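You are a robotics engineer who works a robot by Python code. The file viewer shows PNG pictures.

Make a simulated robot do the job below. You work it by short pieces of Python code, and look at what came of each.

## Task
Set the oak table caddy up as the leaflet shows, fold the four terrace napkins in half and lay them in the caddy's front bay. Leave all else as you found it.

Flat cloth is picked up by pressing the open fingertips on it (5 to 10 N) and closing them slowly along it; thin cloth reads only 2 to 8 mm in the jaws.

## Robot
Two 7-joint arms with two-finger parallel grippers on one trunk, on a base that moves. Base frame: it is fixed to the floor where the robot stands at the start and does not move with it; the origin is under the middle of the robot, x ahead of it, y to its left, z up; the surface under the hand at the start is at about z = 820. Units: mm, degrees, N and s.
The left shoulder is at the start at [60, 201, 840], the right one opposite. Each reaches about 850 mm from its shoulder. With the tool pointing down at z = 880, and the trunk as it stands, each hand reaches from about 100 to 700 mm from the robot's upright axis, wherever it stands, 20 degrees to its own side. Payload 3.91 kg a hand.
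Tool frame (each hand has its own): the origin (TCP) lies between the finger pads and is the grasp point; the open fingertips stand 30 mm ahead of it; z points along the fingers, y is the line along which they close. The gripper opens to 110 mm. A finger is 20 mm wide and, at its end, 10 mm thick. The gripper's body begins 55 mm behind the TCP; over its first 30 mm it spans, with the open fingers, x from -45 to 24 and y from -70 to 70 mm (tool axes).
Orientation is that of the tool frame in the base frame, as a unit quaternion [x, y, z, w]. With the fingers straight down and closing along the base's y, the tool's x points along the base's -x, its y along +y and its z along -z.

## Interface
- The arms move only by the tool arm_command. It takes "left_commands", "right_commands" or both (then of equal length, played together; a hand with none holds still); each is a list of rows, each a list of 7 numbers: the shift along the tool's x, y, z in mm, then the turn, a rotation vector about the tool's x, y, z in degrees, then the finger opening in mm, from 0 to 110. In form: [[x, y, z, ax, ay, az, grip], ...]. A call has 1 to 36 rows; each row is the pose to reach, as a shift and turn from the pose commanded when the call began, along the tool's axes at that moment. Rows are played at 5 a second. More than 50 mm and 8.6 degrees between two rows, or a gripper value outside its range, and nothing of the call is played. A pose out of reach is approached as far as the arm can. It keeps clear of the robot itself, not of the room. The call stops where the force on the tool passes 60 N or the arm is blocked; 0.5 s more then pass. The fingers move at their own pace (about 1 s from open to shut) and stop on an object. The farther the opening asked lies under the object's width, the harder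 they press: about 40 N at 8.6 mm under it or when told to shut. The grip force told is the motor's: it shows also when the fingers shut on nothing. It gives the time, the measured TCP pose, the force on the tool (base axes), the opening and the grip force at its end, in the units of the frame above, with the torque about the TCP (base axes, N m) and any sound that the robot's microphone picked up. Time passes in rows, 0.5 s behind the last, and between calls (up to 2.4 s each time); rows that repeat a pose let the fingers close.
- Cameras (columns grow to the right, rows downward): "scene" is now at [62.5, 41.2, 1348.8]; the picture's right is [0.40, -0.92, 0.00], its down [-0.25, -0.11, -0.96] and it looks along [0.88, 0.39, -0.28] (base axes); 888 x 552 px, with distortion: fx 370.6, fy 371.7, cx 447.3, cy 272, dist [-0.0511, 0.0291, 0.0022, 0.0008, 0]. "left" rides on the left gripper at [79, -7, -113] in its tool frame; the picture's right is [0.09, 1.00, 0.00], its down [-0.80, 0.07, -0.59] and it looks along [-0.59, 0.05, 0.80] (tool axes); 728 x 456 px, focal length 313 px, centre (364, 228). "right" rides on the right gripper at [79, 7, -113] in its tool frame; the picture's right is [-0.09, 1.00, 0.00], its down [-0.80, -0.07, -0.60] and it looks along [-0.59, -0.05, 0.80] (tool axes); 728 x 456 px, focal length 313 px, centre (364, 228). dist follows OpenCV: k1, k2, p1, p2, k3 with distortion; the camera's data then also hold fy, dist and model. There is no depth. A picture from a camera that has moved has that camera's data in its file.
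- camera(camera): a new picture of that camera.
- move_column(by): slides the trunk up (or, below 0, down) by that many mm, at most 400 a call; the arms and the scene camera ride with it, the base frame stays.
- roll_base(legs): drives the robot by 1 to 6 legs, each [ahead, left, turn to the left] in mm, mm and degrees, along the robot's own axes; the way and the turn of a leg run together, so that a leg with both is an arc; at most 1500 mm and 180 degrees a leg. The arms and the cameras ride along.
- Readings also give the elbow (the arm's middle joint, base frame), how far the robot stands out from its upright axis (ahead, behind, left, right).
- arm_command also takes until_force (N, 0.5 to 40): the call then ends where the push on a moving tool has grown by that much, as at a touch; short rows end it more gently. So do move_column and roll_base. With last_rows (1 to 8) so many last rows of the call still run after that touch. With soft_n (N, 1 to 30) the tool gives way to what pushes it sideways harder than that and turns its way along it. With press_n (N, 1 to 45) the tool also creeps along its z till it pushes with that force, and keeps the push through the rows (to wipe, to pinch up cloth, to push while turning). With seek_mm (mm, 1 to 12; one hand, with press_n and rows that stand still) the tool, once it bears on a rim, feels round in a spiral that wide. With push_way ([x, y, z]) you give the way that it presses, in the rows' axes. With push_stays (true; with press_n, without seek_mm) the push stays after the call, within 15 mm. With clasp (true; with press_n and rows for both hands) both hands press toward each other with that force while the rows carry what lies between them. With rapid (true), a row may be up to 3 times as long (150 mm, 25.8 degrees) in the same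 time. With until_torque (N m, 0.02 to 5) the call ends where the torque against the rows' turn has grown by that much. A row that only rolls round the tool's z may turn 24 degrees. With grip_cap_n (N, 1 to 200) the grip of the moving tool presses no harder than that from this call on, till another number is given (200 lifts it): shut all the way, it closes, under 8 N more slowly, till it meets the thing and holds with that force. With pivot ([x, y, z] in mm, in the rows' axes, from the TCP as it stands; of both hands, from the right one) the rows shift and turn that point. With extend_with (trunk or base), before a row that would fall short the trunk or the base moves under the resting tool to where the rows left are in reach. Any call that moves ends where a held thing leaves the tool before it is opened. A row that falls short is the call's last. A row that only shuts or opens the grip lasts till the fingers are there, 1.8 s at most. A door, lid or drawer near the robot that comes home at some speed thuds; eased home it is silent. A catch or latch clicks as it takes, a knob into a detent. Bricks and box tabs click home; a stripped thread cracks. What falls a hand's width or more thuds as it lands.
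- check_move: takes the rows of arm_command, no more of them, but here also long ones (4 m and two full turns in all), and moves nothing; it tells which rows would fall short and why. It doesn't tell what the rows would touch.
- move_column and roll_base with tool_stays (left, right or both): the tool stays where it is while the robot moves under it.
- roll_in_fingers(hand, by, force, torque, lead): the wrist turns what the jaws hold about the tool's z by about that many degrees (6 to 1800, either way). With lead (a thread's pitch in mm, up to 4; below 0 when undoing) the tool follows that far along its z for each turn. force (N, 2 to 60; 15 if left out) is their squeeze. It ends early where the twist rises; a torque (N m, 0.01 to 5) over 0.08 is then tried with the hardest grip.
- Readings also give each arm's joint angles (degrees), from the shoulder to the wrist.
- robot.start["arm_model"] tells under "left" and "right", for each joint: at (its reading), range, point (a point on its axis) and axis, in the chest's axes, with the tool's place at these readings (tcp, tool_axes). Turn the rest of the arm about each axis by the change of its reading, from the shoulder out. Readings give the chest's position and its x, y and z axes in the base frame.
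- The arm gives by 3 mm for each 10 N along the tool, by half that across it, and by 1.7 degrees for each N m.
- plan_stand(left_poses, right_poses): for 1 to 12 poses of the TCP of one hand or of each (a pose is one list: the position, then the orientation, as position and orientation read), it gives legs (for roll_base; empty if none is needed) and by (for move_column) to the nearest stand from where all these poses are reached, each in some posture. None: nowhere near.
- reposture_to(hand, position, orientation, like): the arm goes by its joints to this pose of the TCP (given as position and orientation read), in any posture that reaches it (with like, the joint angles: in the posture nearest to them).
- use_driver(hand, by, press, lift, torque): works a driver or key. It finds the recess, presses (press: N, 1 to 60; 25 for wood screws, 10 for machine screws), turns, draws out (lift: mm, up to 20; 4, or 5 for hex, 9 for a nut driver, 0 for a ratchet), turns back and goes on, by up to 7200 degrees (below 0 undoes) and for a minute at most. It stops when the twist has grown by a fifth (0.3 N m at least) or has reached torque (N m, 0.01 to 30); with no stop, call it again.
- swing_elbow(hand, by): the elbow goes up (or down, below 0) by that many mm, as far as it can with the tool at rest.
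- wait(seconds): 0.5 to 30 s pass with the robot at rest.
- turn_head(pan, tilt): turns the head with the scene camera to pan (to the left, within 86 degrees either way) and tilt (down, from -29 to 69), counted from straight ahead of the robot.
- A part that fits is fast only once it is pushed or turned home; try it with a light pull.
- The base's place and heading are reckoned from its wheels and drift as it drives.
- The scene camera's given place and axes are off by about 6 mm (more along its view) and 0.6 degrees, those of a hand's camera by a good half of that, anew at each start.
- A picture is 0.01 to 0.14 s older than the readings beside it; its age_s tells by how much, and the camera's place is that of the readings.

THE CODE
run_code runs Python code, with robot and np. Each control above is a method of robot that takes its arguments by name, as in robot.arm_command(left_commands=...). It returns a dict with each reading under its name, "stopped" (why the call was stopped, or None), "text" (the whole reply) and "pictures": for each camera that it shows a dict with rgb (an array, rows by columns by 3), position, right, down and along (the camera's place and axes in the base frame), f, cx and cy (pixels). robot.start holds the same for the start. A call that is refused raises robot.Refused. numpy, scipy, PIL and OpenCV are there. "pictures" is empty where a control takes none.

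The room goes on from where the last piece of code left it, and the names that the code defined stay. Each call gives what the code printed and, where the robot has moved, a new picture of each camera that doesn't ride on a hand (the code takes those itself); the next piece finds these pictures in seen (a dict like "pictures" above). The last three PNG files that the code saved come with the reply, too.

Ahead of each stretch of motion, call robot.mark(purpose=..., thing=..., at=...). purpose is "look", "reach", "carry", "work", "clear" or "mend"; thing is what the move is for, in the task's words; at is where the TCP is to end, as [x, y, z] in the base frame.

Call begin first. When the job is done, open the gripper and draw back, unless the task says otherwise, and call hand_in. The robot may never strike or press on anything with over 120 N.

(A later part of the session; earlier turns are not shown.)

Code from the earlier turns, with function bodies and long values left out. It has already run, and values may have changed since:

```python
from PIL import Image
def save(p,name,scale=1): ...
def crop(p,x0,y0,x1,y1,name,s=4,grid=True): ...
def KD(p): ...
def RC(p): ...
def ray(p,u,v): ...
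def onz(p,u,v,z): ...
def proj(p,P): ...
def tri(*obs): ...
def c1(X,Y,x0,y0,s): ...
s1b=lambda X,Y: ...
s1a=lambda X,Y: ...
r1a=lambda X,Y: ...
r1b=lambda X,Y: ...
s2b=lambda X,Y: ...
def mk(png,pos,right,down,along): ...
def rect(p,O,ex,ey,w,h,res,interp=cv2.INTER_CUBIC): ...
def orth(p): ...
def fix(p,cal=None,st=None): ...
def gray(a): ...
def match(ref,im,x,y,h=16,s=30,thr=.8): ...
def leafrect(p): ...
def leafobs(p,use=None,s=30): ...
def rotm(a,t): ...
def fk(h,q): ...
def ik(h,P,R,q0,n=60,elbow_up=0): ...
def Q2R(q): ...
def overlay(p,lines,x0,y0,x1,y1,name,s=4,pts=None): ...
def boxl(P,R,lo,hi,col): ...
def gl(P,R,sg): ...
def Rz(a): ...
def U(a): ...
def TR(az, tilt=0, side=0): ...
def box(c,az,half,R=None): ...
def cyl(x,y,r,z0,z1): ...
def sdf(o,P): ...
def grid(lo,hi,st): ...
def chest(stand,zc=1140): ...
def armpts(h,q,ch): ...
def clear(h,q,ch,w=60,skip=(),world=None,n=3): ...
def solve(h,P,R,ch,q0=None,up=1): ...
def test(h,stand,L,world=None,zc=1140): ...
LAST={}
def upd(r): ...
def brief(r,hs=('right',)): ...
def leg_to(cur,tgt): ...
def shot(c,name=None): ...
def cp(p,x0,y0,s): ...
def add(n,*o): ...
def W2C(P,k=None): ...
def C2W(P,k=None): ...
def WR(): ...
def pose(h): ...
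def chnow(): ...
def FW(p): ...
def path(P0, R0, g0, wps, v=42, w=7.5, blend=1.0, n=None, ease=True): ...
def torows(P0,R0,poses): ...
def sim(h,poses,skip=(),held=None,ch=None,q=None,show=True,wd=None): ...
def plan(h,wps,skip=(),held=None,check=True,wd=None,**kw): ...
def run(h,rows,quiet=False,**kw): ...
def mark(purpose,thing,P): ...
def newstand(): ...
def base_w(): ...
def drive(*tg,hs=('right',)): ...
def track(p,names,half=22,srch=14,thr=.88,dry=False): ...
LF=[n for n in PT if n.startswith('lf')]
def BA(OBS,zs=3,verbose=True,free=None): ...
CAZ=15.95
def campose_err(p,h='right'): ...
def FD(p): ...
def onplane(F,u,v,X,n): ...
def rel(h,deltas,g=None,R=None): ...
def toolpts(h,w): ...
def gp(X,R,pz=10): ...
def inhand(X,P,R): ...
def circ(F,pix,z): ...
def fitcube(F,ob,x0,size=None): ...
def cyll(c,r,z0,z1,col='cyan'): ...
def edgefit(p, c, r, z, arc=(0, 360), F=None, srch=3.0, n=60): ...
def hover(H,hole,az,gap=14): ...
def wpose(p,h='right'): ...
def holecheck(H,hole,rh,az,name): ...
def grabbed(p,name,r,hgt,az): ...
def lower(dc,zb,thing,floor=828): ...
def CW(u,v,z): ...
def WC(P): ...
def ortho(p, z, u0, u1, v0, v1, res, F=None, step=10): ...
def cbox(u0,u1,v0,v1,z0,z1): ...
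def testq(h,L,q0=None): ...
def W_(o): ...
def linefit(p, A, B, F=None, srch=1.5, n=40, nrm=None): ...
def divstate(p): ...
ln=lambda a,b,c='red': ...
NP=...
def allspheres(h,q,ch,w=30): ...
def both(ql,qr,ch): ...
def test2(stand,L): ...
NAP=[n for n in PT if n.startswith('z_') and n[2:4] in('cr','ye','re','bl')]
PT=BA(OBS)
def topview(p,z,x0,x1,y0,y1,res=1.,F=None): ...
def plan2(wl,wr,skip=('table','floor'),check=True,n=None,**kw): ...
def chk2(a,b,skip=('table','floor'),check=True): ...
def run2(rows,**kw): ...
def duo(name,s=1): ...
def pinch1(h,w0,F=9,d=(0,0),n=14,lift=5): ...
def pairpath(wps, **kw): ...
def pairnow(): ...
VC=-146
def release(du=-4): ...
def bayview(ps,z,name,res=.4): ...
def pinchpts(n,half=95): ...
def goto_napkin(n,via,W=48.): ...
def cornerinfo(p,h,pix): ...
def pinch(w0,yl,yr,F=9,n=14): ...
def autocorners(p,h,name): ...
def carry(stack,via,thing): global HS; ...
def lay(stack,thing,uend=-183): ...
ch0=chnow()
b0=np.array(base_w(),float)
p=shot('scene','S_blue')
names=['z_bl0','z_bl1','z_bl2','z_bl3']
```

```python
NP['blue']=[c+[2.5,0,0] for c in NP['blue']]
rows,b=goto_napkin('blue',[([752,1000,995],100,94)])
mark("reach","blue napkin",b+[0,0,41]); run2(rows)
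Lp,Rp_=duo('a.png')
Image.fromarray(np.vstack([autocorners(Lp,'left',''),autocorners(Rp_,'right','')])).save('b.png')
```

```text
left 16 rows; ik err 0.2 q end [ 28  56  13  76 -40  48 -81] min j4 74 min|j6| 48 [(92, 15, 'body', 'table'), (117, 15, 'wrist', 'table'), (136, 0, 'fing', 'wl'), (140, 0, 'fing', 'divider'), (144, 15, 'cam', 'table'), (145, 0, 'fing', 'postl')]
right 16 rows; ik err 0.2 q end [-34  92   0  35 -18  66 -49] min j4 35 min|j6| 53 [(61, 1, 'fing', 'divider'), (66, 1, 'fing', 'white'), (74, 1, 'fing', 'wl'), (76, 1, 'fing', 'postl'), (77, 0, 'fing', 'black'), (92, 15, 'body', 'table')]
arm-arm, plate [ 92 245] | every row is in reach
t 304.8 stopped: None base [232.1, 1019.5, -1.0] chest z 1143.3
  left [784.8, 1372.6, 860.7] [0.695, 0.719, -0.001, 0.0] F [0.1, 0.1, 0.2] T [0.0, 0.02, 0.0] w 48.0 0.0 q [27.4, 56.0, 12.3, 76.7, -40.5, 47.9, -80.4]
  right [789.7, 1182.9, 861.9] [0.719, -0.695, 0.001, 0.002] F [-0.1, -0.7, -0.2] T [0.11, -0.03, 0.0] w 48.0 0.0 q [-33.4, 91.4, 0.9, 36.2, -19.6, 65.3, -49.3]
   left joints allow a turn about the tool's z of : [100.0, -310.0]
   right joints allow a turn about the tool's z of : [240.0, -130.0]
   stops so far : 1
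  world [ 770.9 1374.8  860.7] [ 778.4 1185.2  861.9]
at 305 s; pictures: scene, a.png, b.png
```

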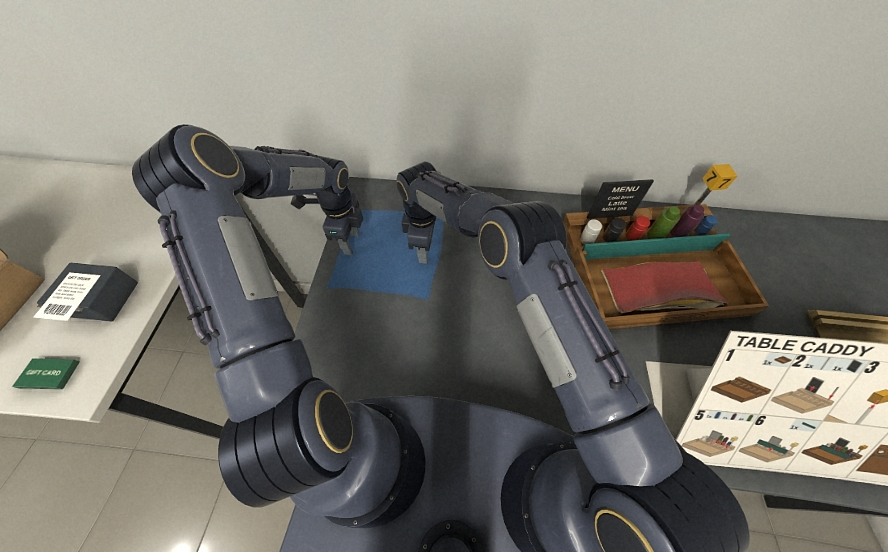

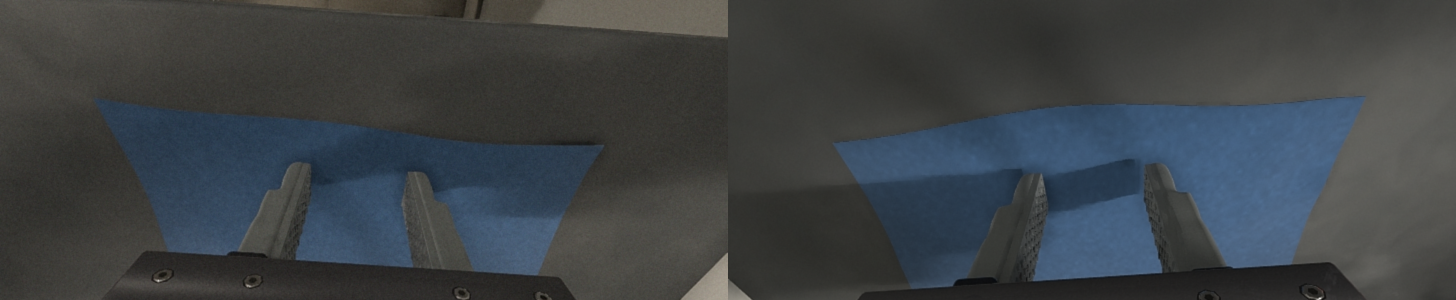

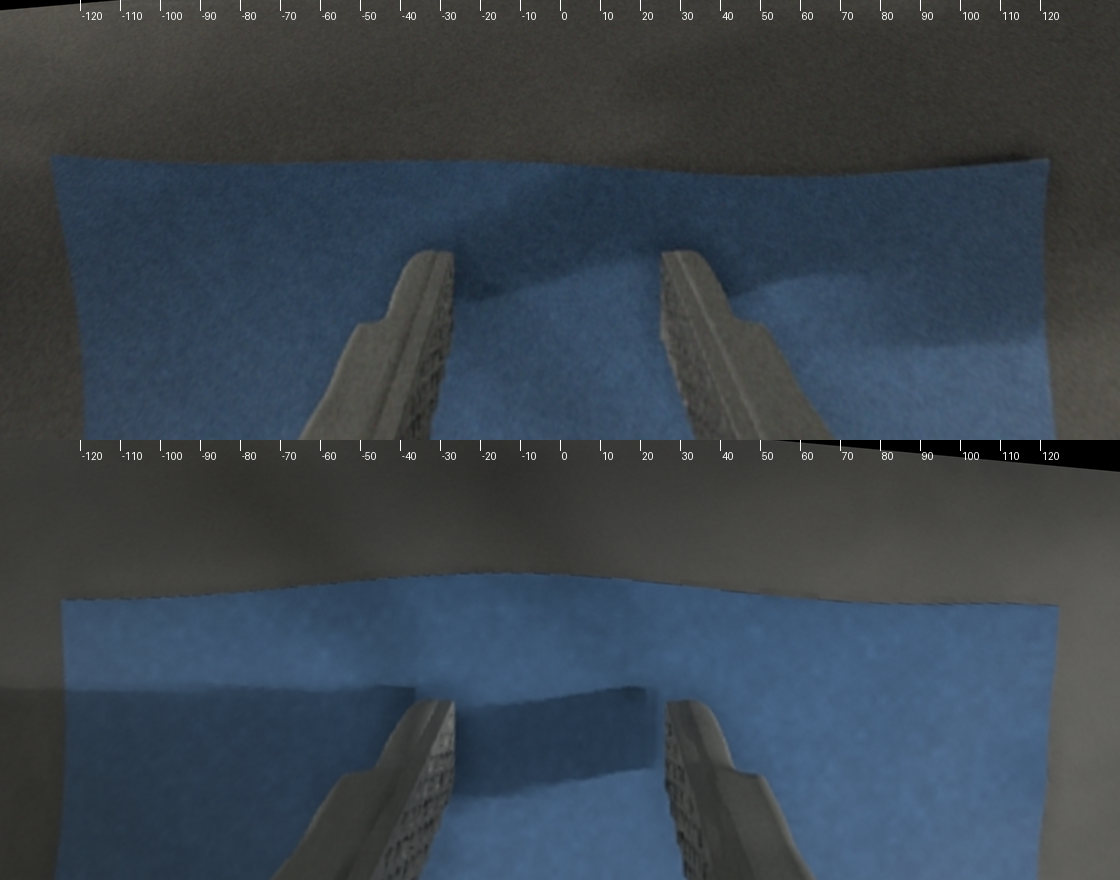

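```python
mark("work","blue napkin",b+[0,0,32]); r=pinch(48.,-1.4,-0.7)
Lp,Rp_=duo('a.png')
```

```text
left level by [-14.  -5.   0.] down 7.1
right level by [  6. -31.  -0.] down 8.4
t 311.8 stopped: stopped in row 20 (left hand): the held thing left the tool; the commanded pose is now the measured one base [232.1, 1019.6, -1.0] chest z 1143.0
  left [784.1, 1372.7, 851.5] [0.696, 0.718, 0.001, 0.001] F [0.6, 0.2, 0.9] T [0.0, 0.05, 0.0] w 1.8 40.2 q [27.5, 56.9, 11.8, 76.7, -40.9, 46.5, -80.3]
  right [791.7, 1183.8, 851.8] [0.718, -0.696, -0.001, 0.001] F [0.2, -0.4, 1.9] T [0.12, -0.01, 0.01] w 2.8 6.1 q [-33.0, 93.0, 1.0, 34.5, -19.5, 65.1, -49.5]
   left_mean force : [-1.04, -0.36, 9.23]
   right_mean force : [-1.65, -1.2, 9.3]
   left joints allow a turn about the tool's z of : [100.0, -310.0]
   right joints allow a turn about the tool's z of : [230.0, -130.0]
   stops so far : 1
   stopped in row 20 (left hand) : the held thing left the tool; the commanded pose is now the measured one
  world [ 770.2 1374.9  851.5] [ 780.4 1186.1  851.8]
at 312 s; pictures: scene, a.png
```

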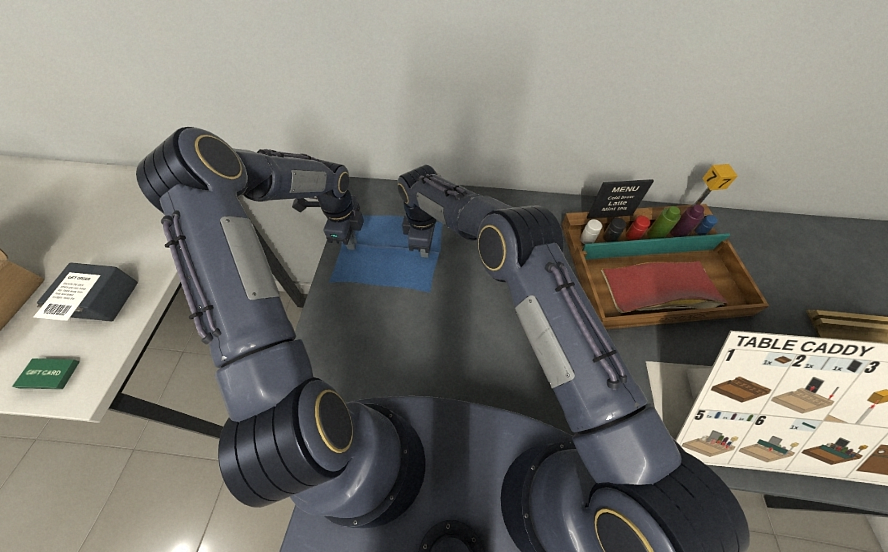

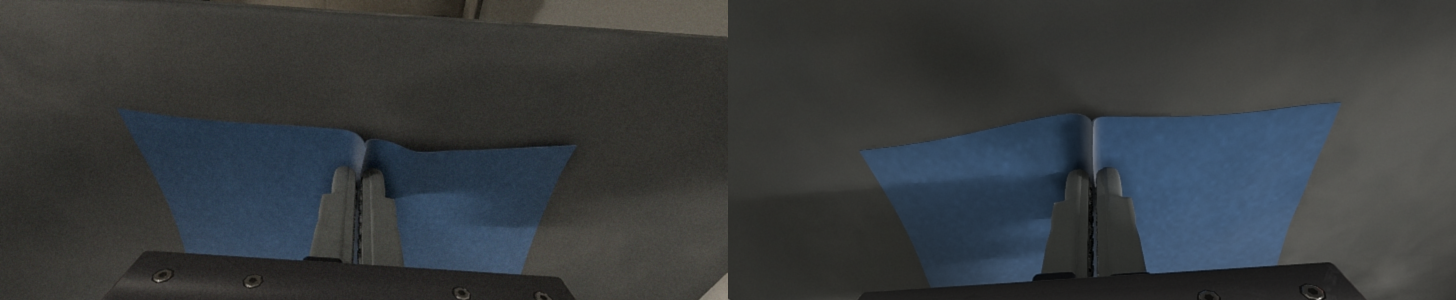

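```python
rows=[[0,0,0,0,0,0,0.]]*2; r=run2((rows,rows))
m,az0,hs=pairnow();HS=hs-1.5
A,B=pairpath([(m+[0,-3,105],az0,HS,17),(np.array([762,1150,1035.]),97,HS),(np.array([748,870,1052.]),105,HS)],blend=.9,v=36)
rows=chk2(A,B);print(len(A))
```

```text
t 312.6 stopped: None base [232.1, 1019.5, -1.0] chest z 1143.3
  left [784.2, 1372.4, 851.6] [0.696, 0.718, 0.001, 0.002] F [0.2, 0.2, 0.5] T [-0.01, 0.03, 0.01] w 1.8 40.5 q [27.5, 56.9, 11.8, 76.7, -40.9, 46.5, -80.3]
  right [791.8, 1183.6, 852.0] [0.718, -0.696, -0.001, 0.002] F [-0.1, -0.9, -0.1] T [0.12, -0.02, 0.0] w 1.8 40.5 q [-33.0, 93.1, 1.0, 34.3, -19.5, 65.3, -49.6]
   left_mean force : [0.23, 0.2, 0.58]
   right_mean force : [-0.08, -0.75, 0.45]
   left joints allow a turn about the tool's z of : [100.0, -310.0]
   right joints allow a turn about the tool's z of : [230.0, -130.0]
   stops so far : 1
  world [ 770.3 1374.6  851.6] [ 780.5 1185.9  852. ]
left 20 rows; ik err 0.1 q end [-22  53  18  75 -33  69 -24] min j4 75 min|j6| 47 [(90, 0, 'body', 'table'), (115, 0, 'wrist', 'table'), (142, 0, 'cam', 'table'), (189, 0, 'fore', 'table'), (211, 19, 'fing', 'divider'), (214, 19, 'fing', 'wl')]
right 20 rows; ik err 0.2 q end [  0  38   1  80 -23  64 -93] min j4 34 min|j6| 63 [(90, 0, 'body', 'table'), (115, 0, 'wrist', 'table'), (129, 17, 'fing', 'white'), (133, 17, 'fing', 'divider'), (139, 17, 'fing', 'card'), (142, 0, 'cam', 'table')]
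arm-arm, plate [ 90 284] | every row is in reach
20
at 313 s; pictures: scene
```

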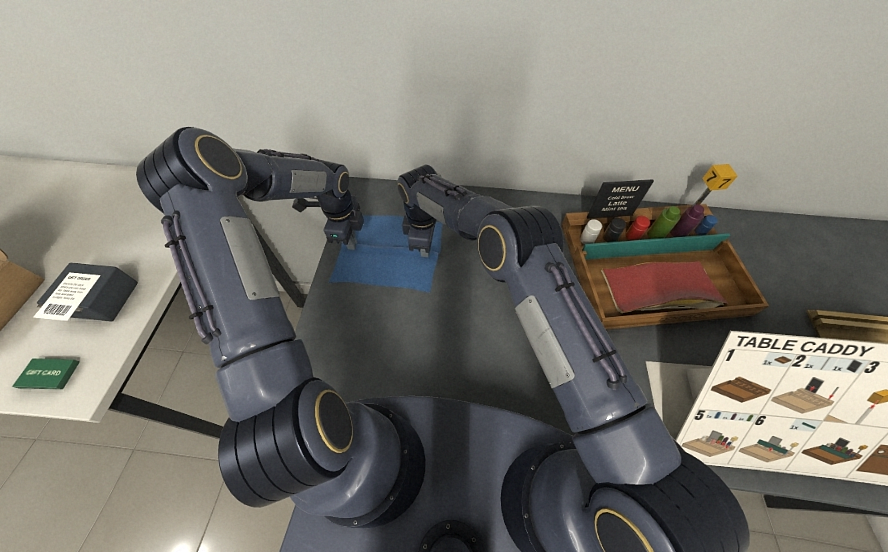

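```python
mark("carry","blue napkin",B[-1][0]); r=run2(rows)
Lp,Rp_=duo('a.png')
ch0=chnow();b0=np.array(base_w(),float);d=np.array([221-b0[0],808-b0[1],0])
for f in (.33,.66,1):
    print([clear(h,np.array(LAST[h+'_joint angles']),(ch0[0]+d*f,ch0[1]),10,('table','floor'),n=2) for h in('left','right')])
print(WC(pairnow()[0]+d))
```

```text
t 317.7 stopped: None base [232.1, 1019.5, -1.0] chest z 1143.2
  left [731.3, 958.6, 1051.1] [0.616, 0.788, 0.001, -0.001] F [0.3, 0.1, 0.1] T [-0.02, 0.06, -0.03] w 1.8 39.8 q [-22.5, 53.1, 17.6, 75.5, -32.9, 69.0, -23.8]
  right [776.7, 777.6, 1049.8] [0.789, -0.614, 0.001, -0.003] F [-0.2, -0.4, -0.1] T [0.07, -0.04, -0.02] w 1.8 40.1 q [0.1, 37.7, 1.7, 81.2, -23.6, 63.3, -92.8]
   left joints allow a turn about the tool's z of : [160.0, -250.0]
   right joints allow a turn about the tool's z of : [320.0, -90.0]
   stops so far : 1
  world [ 723.   960.1 1051.1] [ 770.8  779.8 1049.8]
[[(173, 'fing', 'divider'), (173, 'fing', 'wl')], [(143, 'fing', 'black'), (144, 'fing', 'divider')]]
[[(151, 'fing', 'wl'), (154, 'body', 'leaflet')], [(142, 'body', 'leaflet'), (149, 'fing', 'greenneck')]]
[[(121, 'body', 'leaflet'), (150, 'fing', 'wl')], [(135, 'body', 'leaflet'), (153, 'fing', 'wf')]]
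[-160.5  -87.4 1050.4]
at 318 s; pictures: scene, a.png
```

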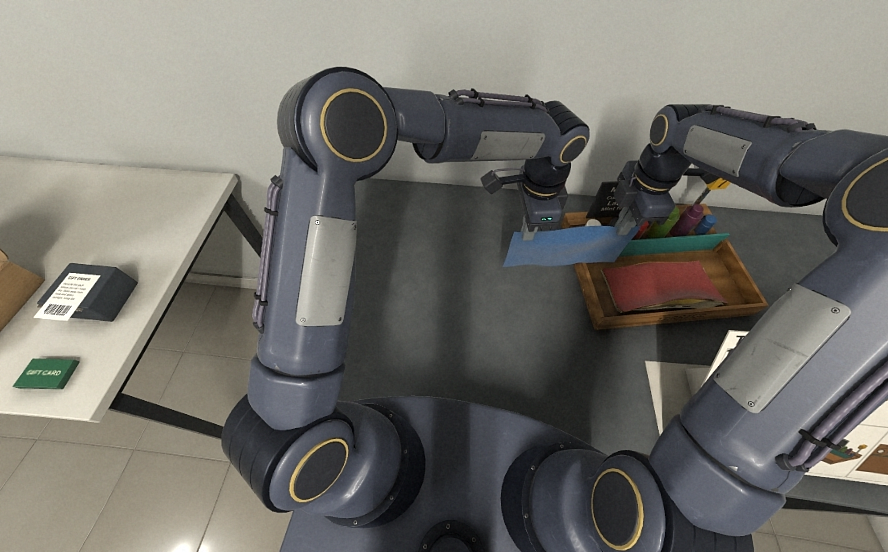

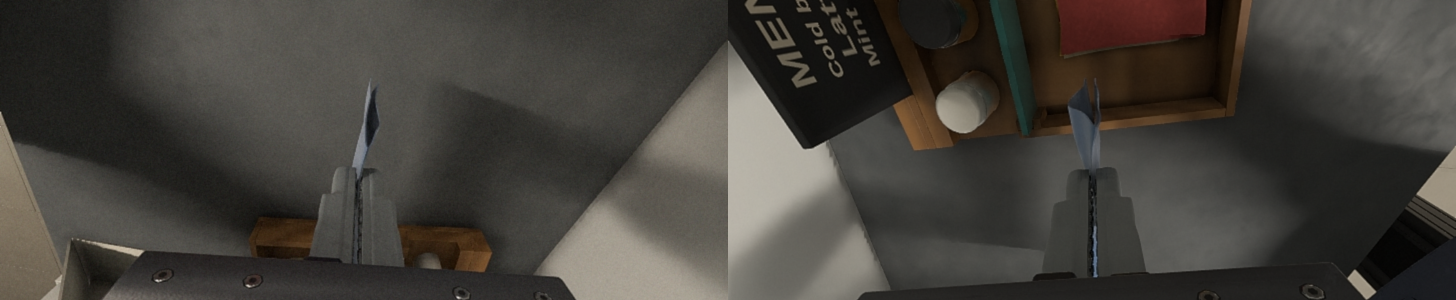

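```python
mark("carry","blue napkin",pose('right')[0]+[-3,-208,0])
r=drive([220,806,0.],hs=('left','right'))
p=shot('scene','S_back');Lp,Rp_=duo('a.png')
for q_ in (p,Lp,Rp_): print(track(q_,['inFL','inFR']+LF,dry=True))
bayview([Lp,Rp_],842,'b.png')
```

```text
[[  -3. -208.    0.]]
t 319.6 stopped: None base [233.1, 810.4, -0.6] chest z 1143.2
  left [727.1, 755.7, 1051.0] [0.614, 0.79, 0.001, -0.001] F [0.1, 0.4, 0.2] T [-0.04, 0.02, -0.03] w 1.8 39.7 q [-22.4, 53.0, 17.6, 75.6, -32.9, 68.9, -23.9]
  right [772.9, 575.4, 1049.9] [0.791, -0.612, 0.002, -0.002] F [-0.2, -0.3, -0.1] T [0.07, -0.05, -0.03] w 1.8 40.0 q [-0.2, 37.7, 1.7, 81.2, -23.7, 63.3, -92.6]
   stops so far : 1
base world [226.8 805.2   0.2]
[('inFL', [0.2, 0.4, 0.0]), ('inFR', [1.0, -0.4, 0.0]), ('lf3', [0.6, 1.8, 1.4]), ('lf4', [0.5, 1.2, 1.1]), ('lf11', [0.3, 1.4, 0.8]), ('lf22', [0.5, 1.2, 1.1]), ('lf24', [0.6, 3.0, 1.6]), ('lf26', [0.4, 2.4, 1.1]), ('lf31', [0.5, 1.3, 1.1]), ('lf36', [0.6, 1.1, 1.3]), ('lf38', [0.5, 1.3, 1.1]), ('lf29', [0.7, 1.4, 1.6])]
[]
[]
at 320 s; pictures: scene, a.png, b.png
```

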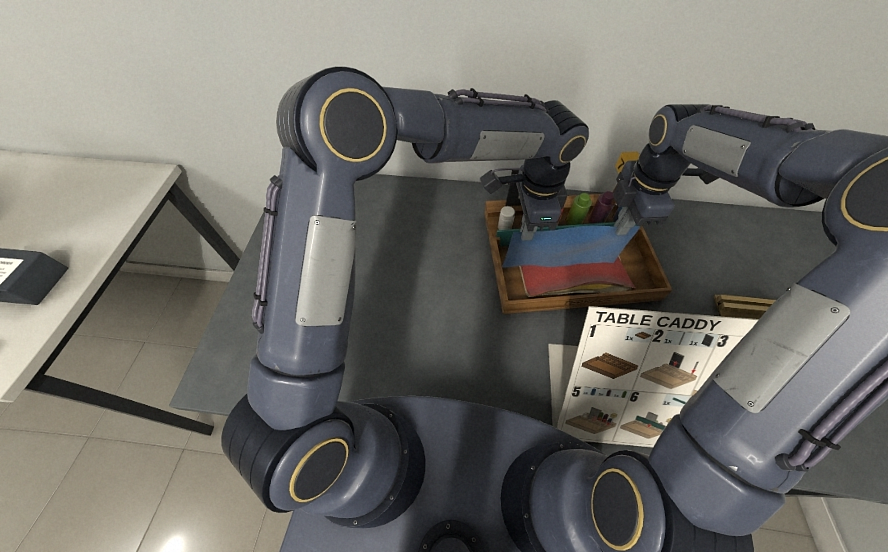

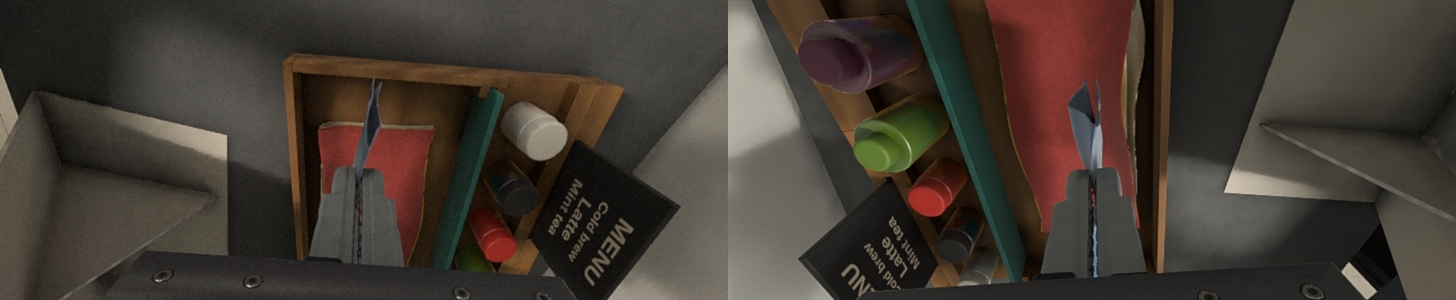

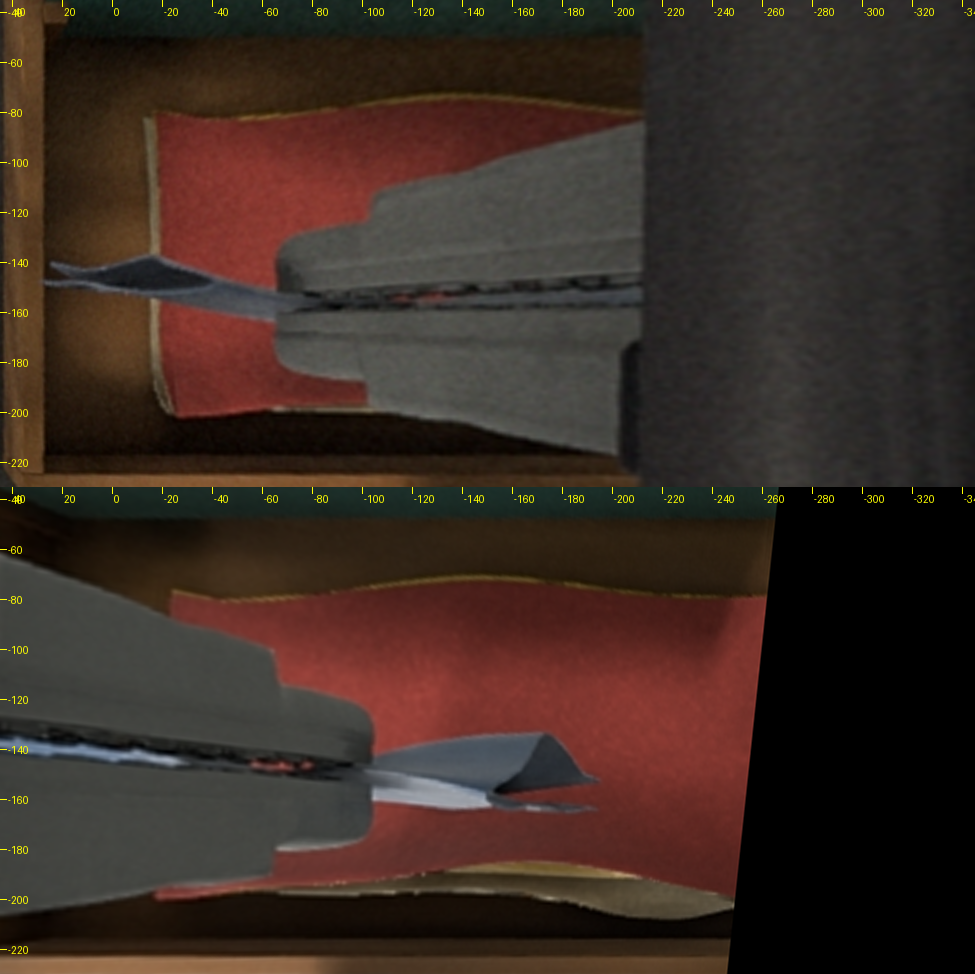

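```python
stack=11
T0=CW(-63,VC,831+stack+147+4)
A,B=pairpath([(CW(-100,VC+10,1044),CAZ+90,HS,26),(CW(-71,VC,1015+stack),CAZ+90,HS,20),(T0,CAZ+90,HS,13)],blend=.9,v=28)
rows=chk2(A,B);mark("carry","blue napkin",B[-1][0]);r=run2(rows)
Lp,Rp_=duo('a.png')
```

```text
left 9 rows; ik err 0.2 q end [-23  77  16  38 -34  79 -35] min j4 38 min|j6| 70 [(60, 8, 'fing', 'black'), (70, 8, 'fing', 'white'), (72, 8, 'fing', 'divider'), (76, 8, 'body', 'card'), (77, 8, 'fing', 'red'), (93, 8, 'fing', 'card')]
right 9 rows; ik err 0.2 q end [   5   61    2   46  -23   73 -103] min j4 46 min|j6| 65 [(40, 8, 'fing', 'purpleneck'), (43, 8, 'fing', 'purple'), (52, 8, 'body', 'cube'), (58, 8, 'fing', 'green'), (60, 8, 'fing', 'greenneck'), (72, 8, 'fing', 'divider')]
arm-arm, plate [ 86 293] | every row is in reach
t 322.7 stopped: None base [233.1, 810.2, -0.6] chest z 1143.2
  left [834.2, 719.0, 992.7] [0.607, 0.794, 0.0, 0.0] F [0.2, -0.1, 0.3] T [0.01, 0.03, -0.03] w 1.8 40.3 q [-23.2, 76.3, 15.4, 38.7, -33.4, 78.2, -35.2]
  right [882.8, 538.6, 992.5] [0.794, -0.607, 0.001, 0.001] F [0.0, -0.7, 0.0] T [0.11, -0.01, -0.02] w 1.8 40.1 q [4.7, 60.3, 2.2, 47.0, -23.2, 72.6, -102.6]
   left joints allow a turn about the tool's z of : [140.0, -220.0]
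   right joints allow a turn about the tool's z of : [300.0, -70.0]
   stops so far : 1
  world [829.1 721.9 992.7] [880.1 542.2 992.5]
at 323 s; pictures: scene, a.png
```

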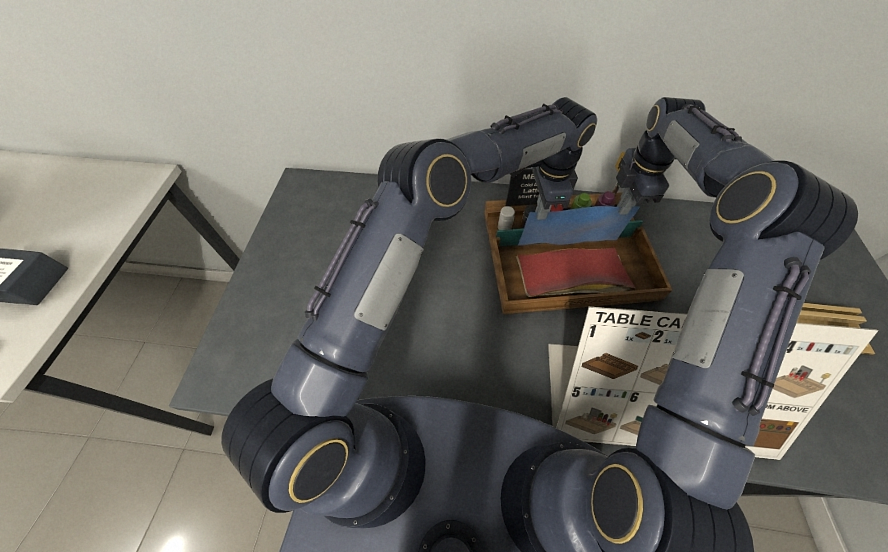

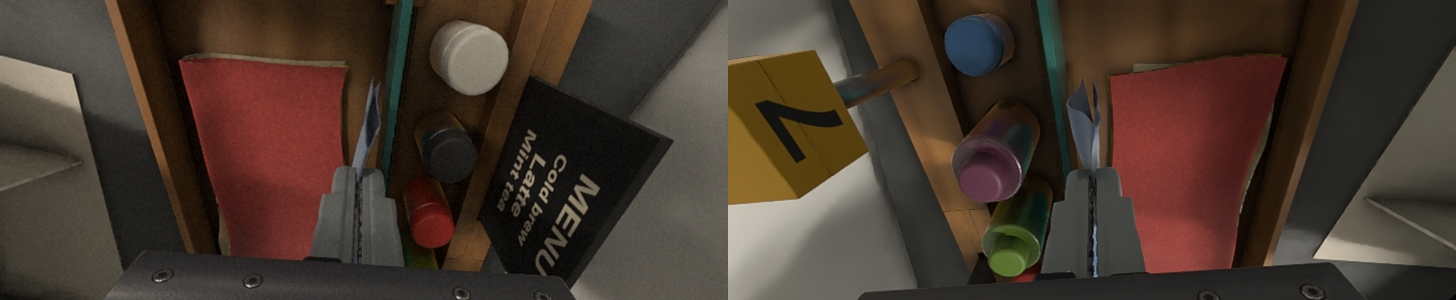

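```python
r=lay(11,"blue napkin",uend=-182)
Lp,Rp_=duo('a.png'); bayview([Lp,Rp_],844,'b.png')
```

```text
left 13 rows; ik err 0.1 q end [-26  75  12  70 -37  53 -17] min j4 40 min|j6| 53 [(18, 12, 'fing', 'wf'), (48, 3, 'fing', 'divider'), (55, 1, 'fing', 'black'), (64, 12, 'body', 'wf'), (66, 1, 'fing', 'white'), (74, 0, 'body', 'card')]
right 13 rows; ik err 0.2 q end [ 12  53  -2  82 -27  44 -99] min j4 48 min|j6| 44 [(18, 12, 'fing', 'wf'), (42, 0, 'fing', 'purple'), (42, 0, 'fing', 'purpleneck'), (48, 3, 'fing', 'divider'), (50, 0, 'body', 'cube'), (59, 0, 'fing', 'green')]
arm-arm, plate [ 87 234] | every row is in reach
t 326.0 stopped: None base [233.1, 810.2, -0.6] chest z 1143.2
  left [719.2, 690.3, 884.4] [0.608, 0.794, 0.0, 0.0] F [0.3, 0.1, 0.2] T [-0.01, 0.03, -0.03] w 1.8 39.8 q [-26.7, 74.5, 11.4, 70.0, -36.3, 52.8, -16.8]
  right [767.9, 509.3, 884.0] [0.794, -0.607, -0.003, -0.003] F [0.1, -0.6, -0.1] T [0.11, 0.0, -0.02] w 1.8 39.6 q [12.1, 52.7, -1.0, 82.5, -27.1, 43.6, -99.0]
   left joints allow a turn about the tool's z of : [170.0, -240.0]
   right joints allow a turn about the tool's z of : [320.0, -90.0]
   stops so far : 1
  world [714.5 691.7 884.4] [765.7 511.4 884. ]
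at 326 s; pictures: scene, a.png, b.png
```

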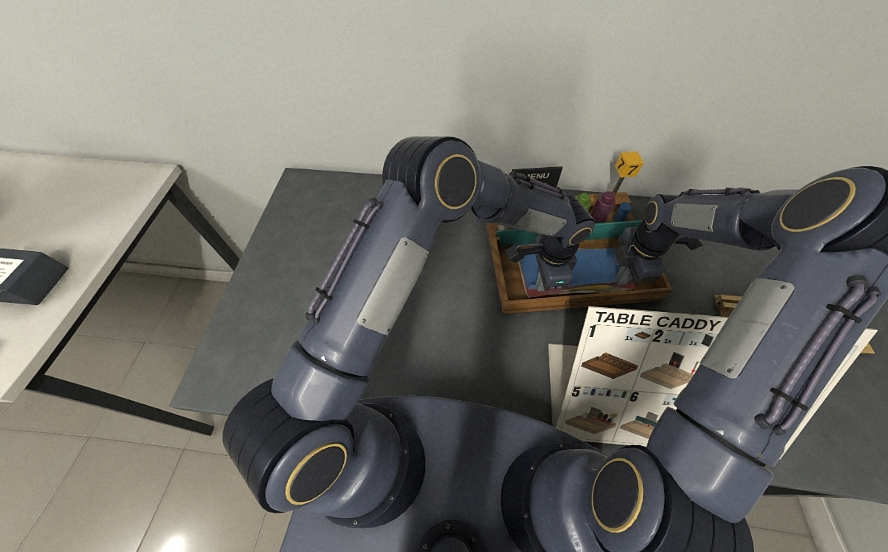

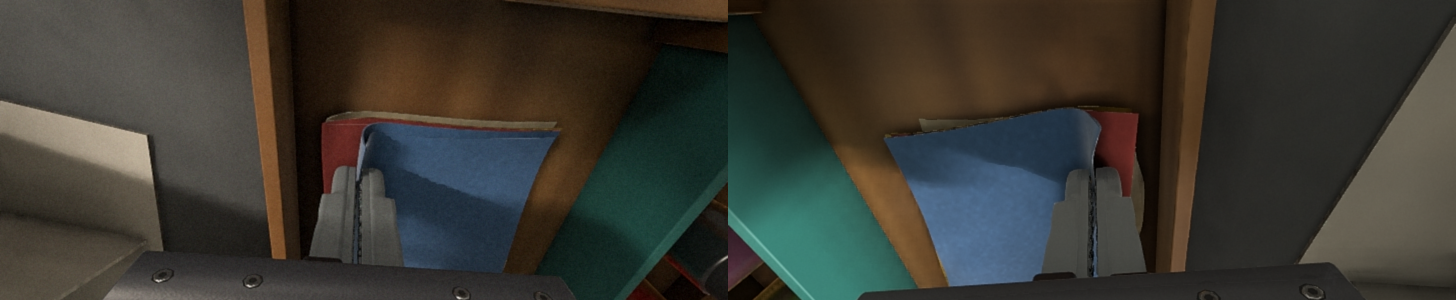

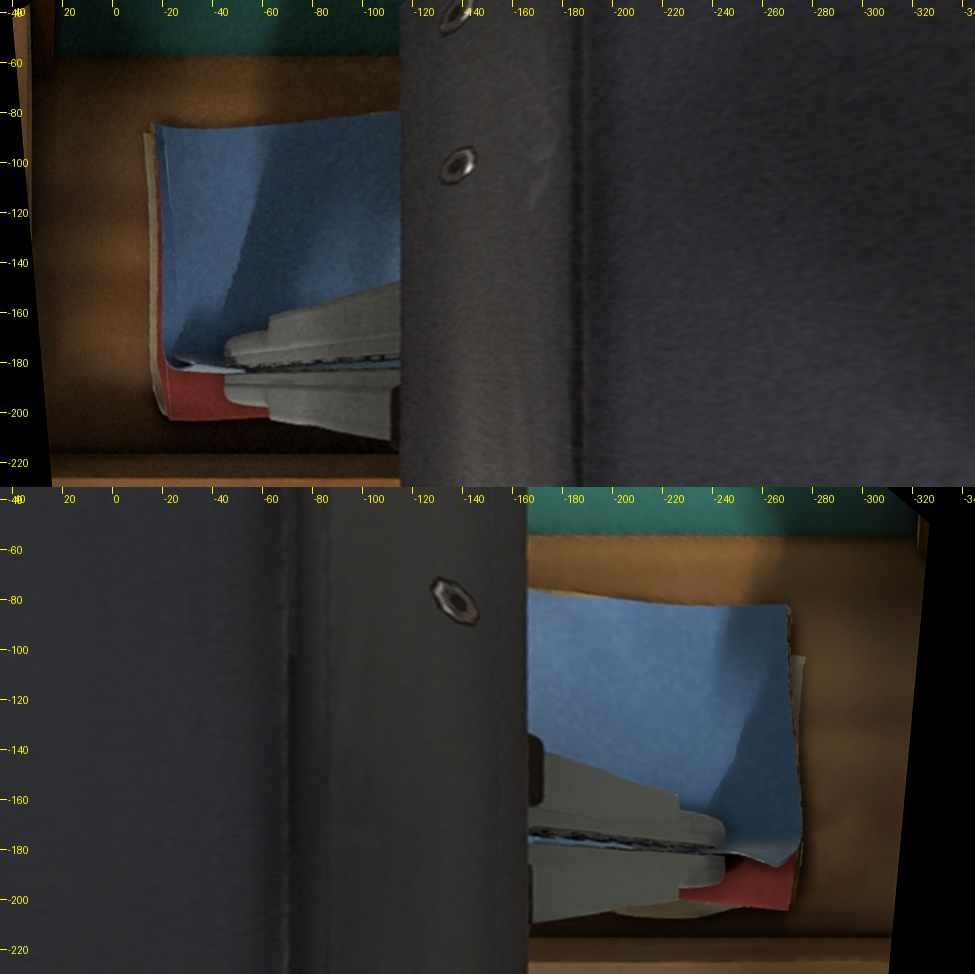

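```python
rows=release(); P=(pose('right')[0]+[0,0,85]); mark("clear","blue napkin",P); run2(rows)
Lp,Rp_=duo('a.png'); bayview([Lp,Rp_],845,'b.png')
p=shot('scene','S_end')
Image.fromarray(p['rgb'][140:330,460:690]).resize((1150,950),Image.LANCZOS).save('c.png')
```

```text
left 7 rows; ik err 0.1 q end [-28  66  14  70 -34  62 -18] min j4 70 min|j6| 53 [(10, 1, 'fing', 'wf'), (63, 1, 'body', 'wf'), (74, 0, 'fing', 'wl'), (87, 0, 'body', 'wl'), (91, 0, 'body', 'divider'), (91, 1, 'wrist', 'wf')]
right 7 rows; ik err 0.1 q end [  10   43    1   83  -25   53 -100] min j4 83 min|j6| 43 [(10, 1, 'fing', 'wf'), (62, 1, 'body', 'wf'), (83, 0, 'fing', 'wr'), (87, 1, 'fore', 'leaflet'), (88, 4, 'body', 'strut'), (91, 0, 'body', 'divider')]
arm-arm, plate [ 91 230] | every row is in reach
t 328.3 stopped: None base [233.1, 810.2, -0.6] chest z 1143.9
  left [719.2, 689.3, 969.2] [0.607, 0.794, 0.0, -0.001] F [0.2, 0.3, 0.1] T [-0.03, 0.05, -0.01] w 35.8 0.1 q [-27.6, 66.1, 15.1, 70.2, -34.6, 62.0, -17.5]
  right [768.0, 510.5, 968.8] [0.795, -0.607, -0.003, -0.002] F [0.1, -0.7, -0.2] T [0.12, 0.01, 0.0] w 35.8 0.1 q [9.8, 43.3, 0.9, 83.0, -25.4, 53.3, -99.9]
   left joints allow a turn about the tool's z of : [170.0, -240.0]
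   right joints allow a turn about the tool's z of : [320.0, -90.0]
   stops so far : 1
  world [714.5 690.7 969.2] [765.7 512.6 968.8]
at 328 s; pictures: scene, a.png, b.png, c.png
```

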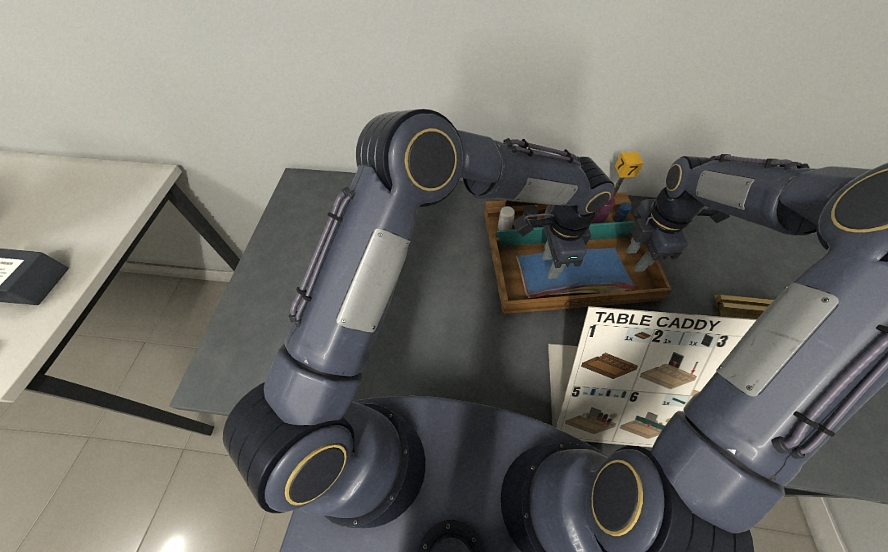

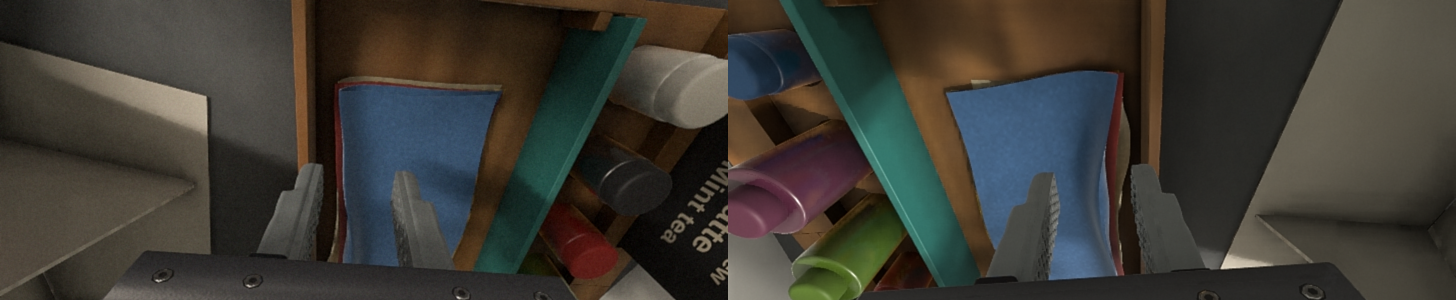

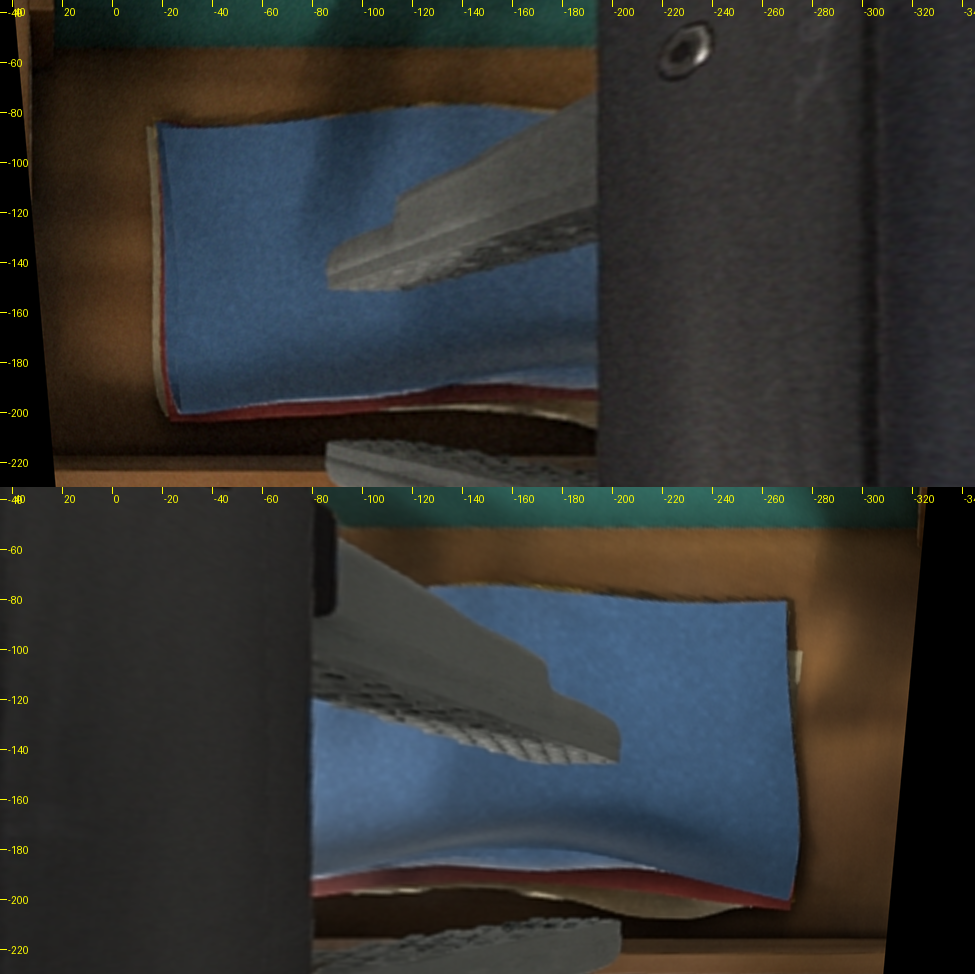

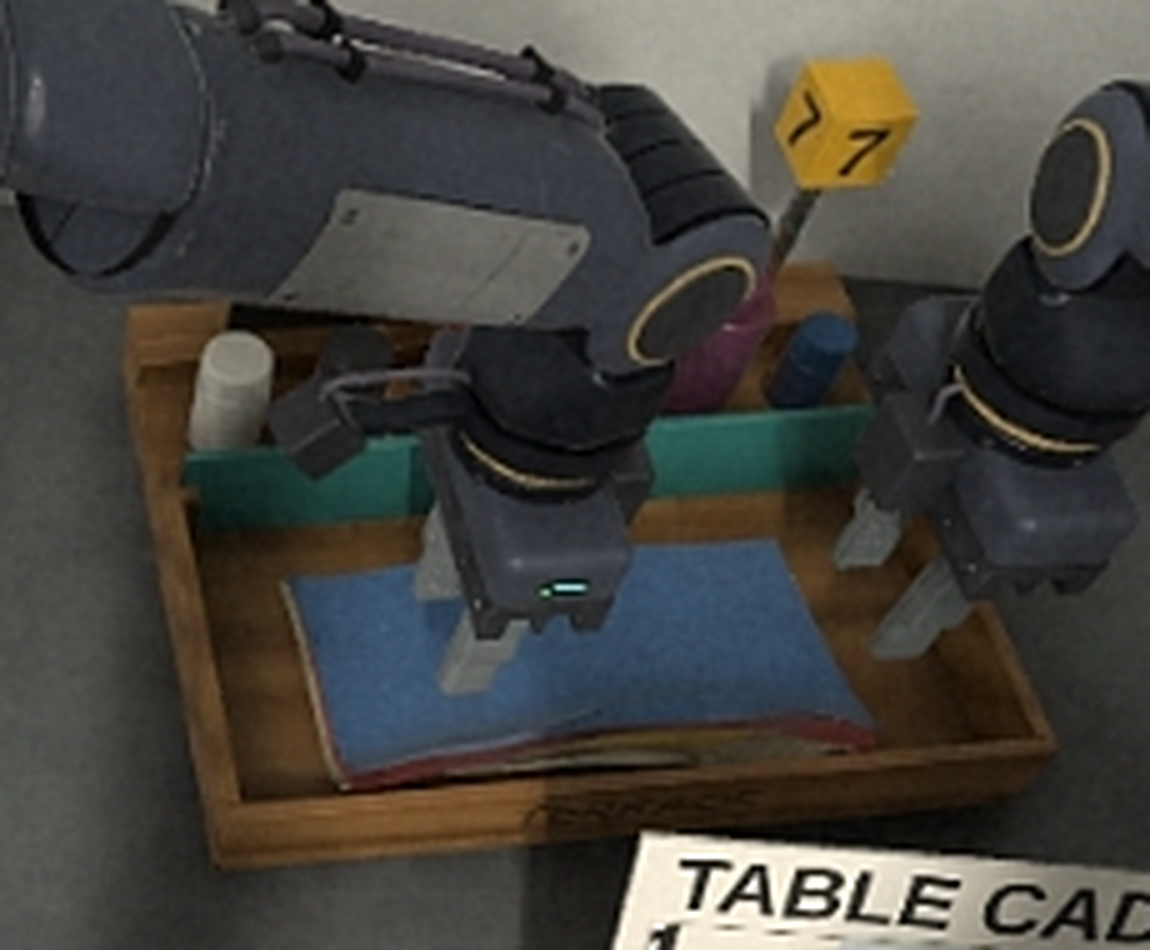

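```python
F=FW(p)
def onu(px,py,u0):
    o,d=ray(F,460+px/5-.4,140+py/5-.4);a=WC(o);b_=WC(o+d*100);t=(u0-a[0])/(b_[0]-a[0]);return np.round(a+t*(b_-a),1)
for px,py,u0 in[(352,772,-200),(450,755,-196),(550,740,-191),(650,724,-187),(760,712,-187),(820,715,-192),(870,730,-200),(290,580,-85),(775,540,-81)]: print(onu(px,py,u0))
Image.fromarray(p['rgb'][262:305,515:645]).resize((1300,430),Image.BICUBIC).save('c.png')
Image.fromarray(np.hstack([Lp['rgb'][50:280,310:530],Rp_['rgb'][50:280,200:420]])).resize((1320,690),Image.LANCZOS).save('a.png')
```

```text
[-200.   -22.6  857.9]
[-196.   -68.4  858.8]
[-191.  -117.   855.8]
[-187.  -165.3  855.7]
[-187.  -216.7  858.6]
[-192.  -243.   860.2]
[-200.  -265.6  856.8]
[-85.  -18.8 843.2]
[ -81.  -267.1  840.1]
at 328 s; pictures: c.png, a.png
```

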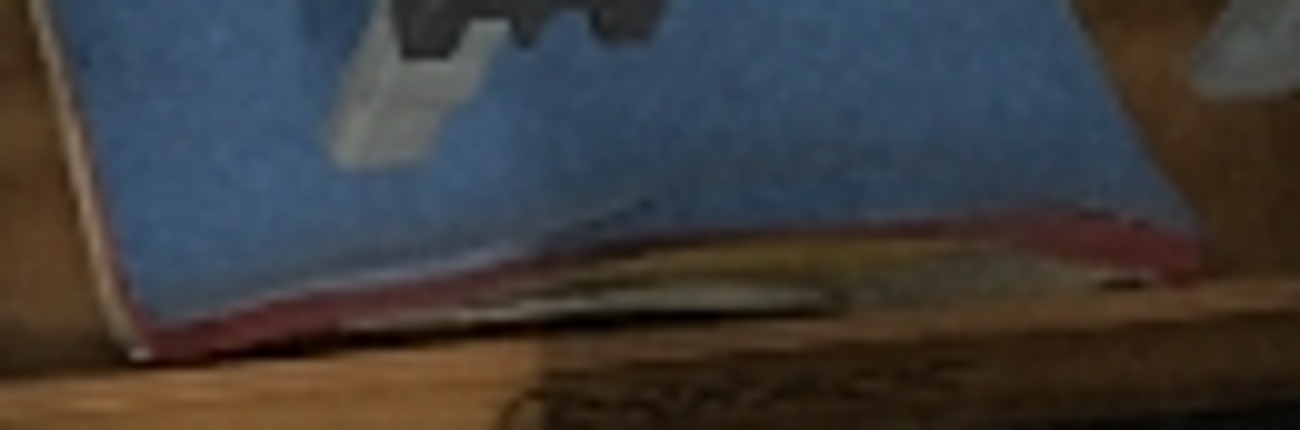

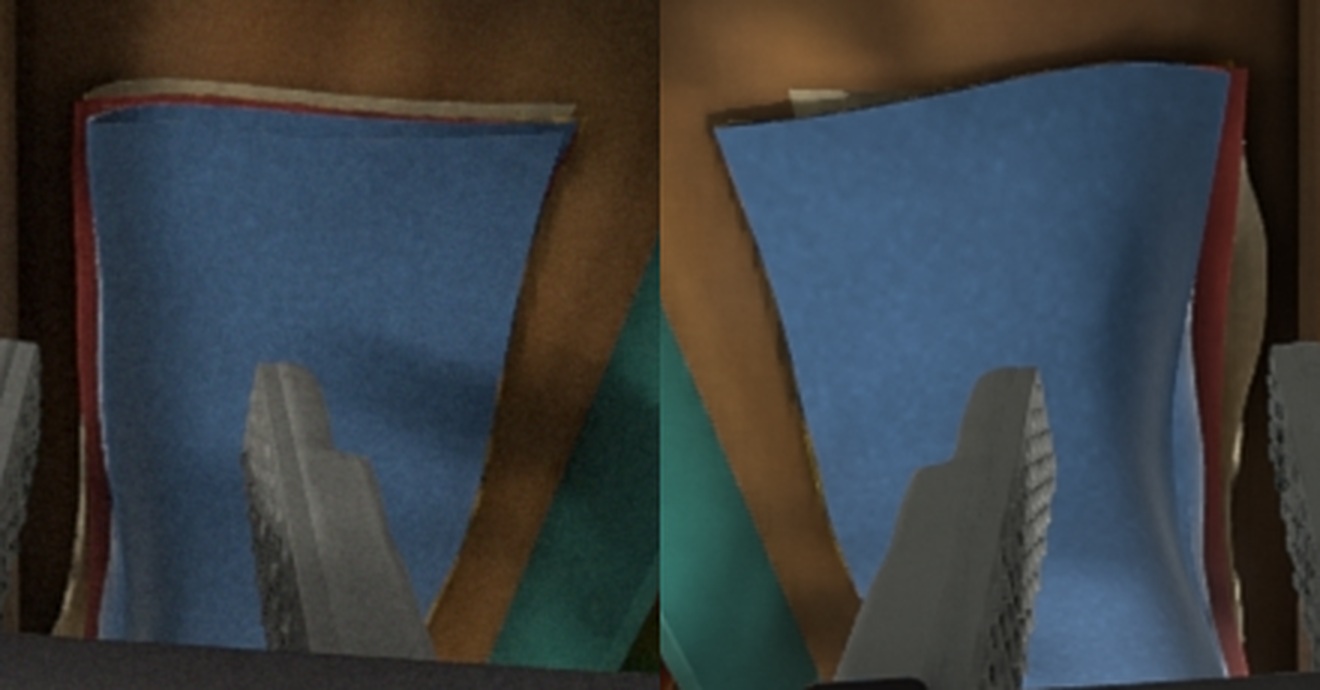

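```python
rows=plan2([(np.array([690,760,1040.]),TR(103-180),80),(np.array([560,1130,1090.]),TR(92-180),110)],
           [(np.array([745,590,1040.]),TR(103),80),(np.array([590,880,1090.]),TR(92),110)],blend=.9,v=40)
print(len(rows[0]),rows[1][-1])
```

```text
left 14 rows; ik err 0.0 q end [ 23   1  10 118 -23  58 -89] min j4 73 min|j6| 57 [(81, 0, 'fing', 'wf'), (92, 2, 'body', 'leaflet'), (101, 0, 'fing', 'wl'), (111, 2, 'fing', 'leaflet'), (115, 0, 'wrist', 'leaflet'), (122, 0, 'fing', 'divider')]
right 14 rows; ik err 0.0 q end [-41  39   6  96 -20  62 -33] min j4 84 min|j6| 54 [(70, 7, 'fing', 'leaflet'), (72, 7, 'body', 'leaflet'), (79, 0, 'fing', 'wf'), (108, 0, 'body', 'strut'), (119, 0, 'fing', 'strut'), (120, 0, 'fing', 'divider')]
arm-arm, plate [ 90 171] | every row is in reach
14 [-402.56387123122454, 67.37773332633576, -118.27571603698787, 0.07685472107616673, 0.40690794755169996, 14.046492712975498, 110.0]
at 328 s; pictures: scene
```

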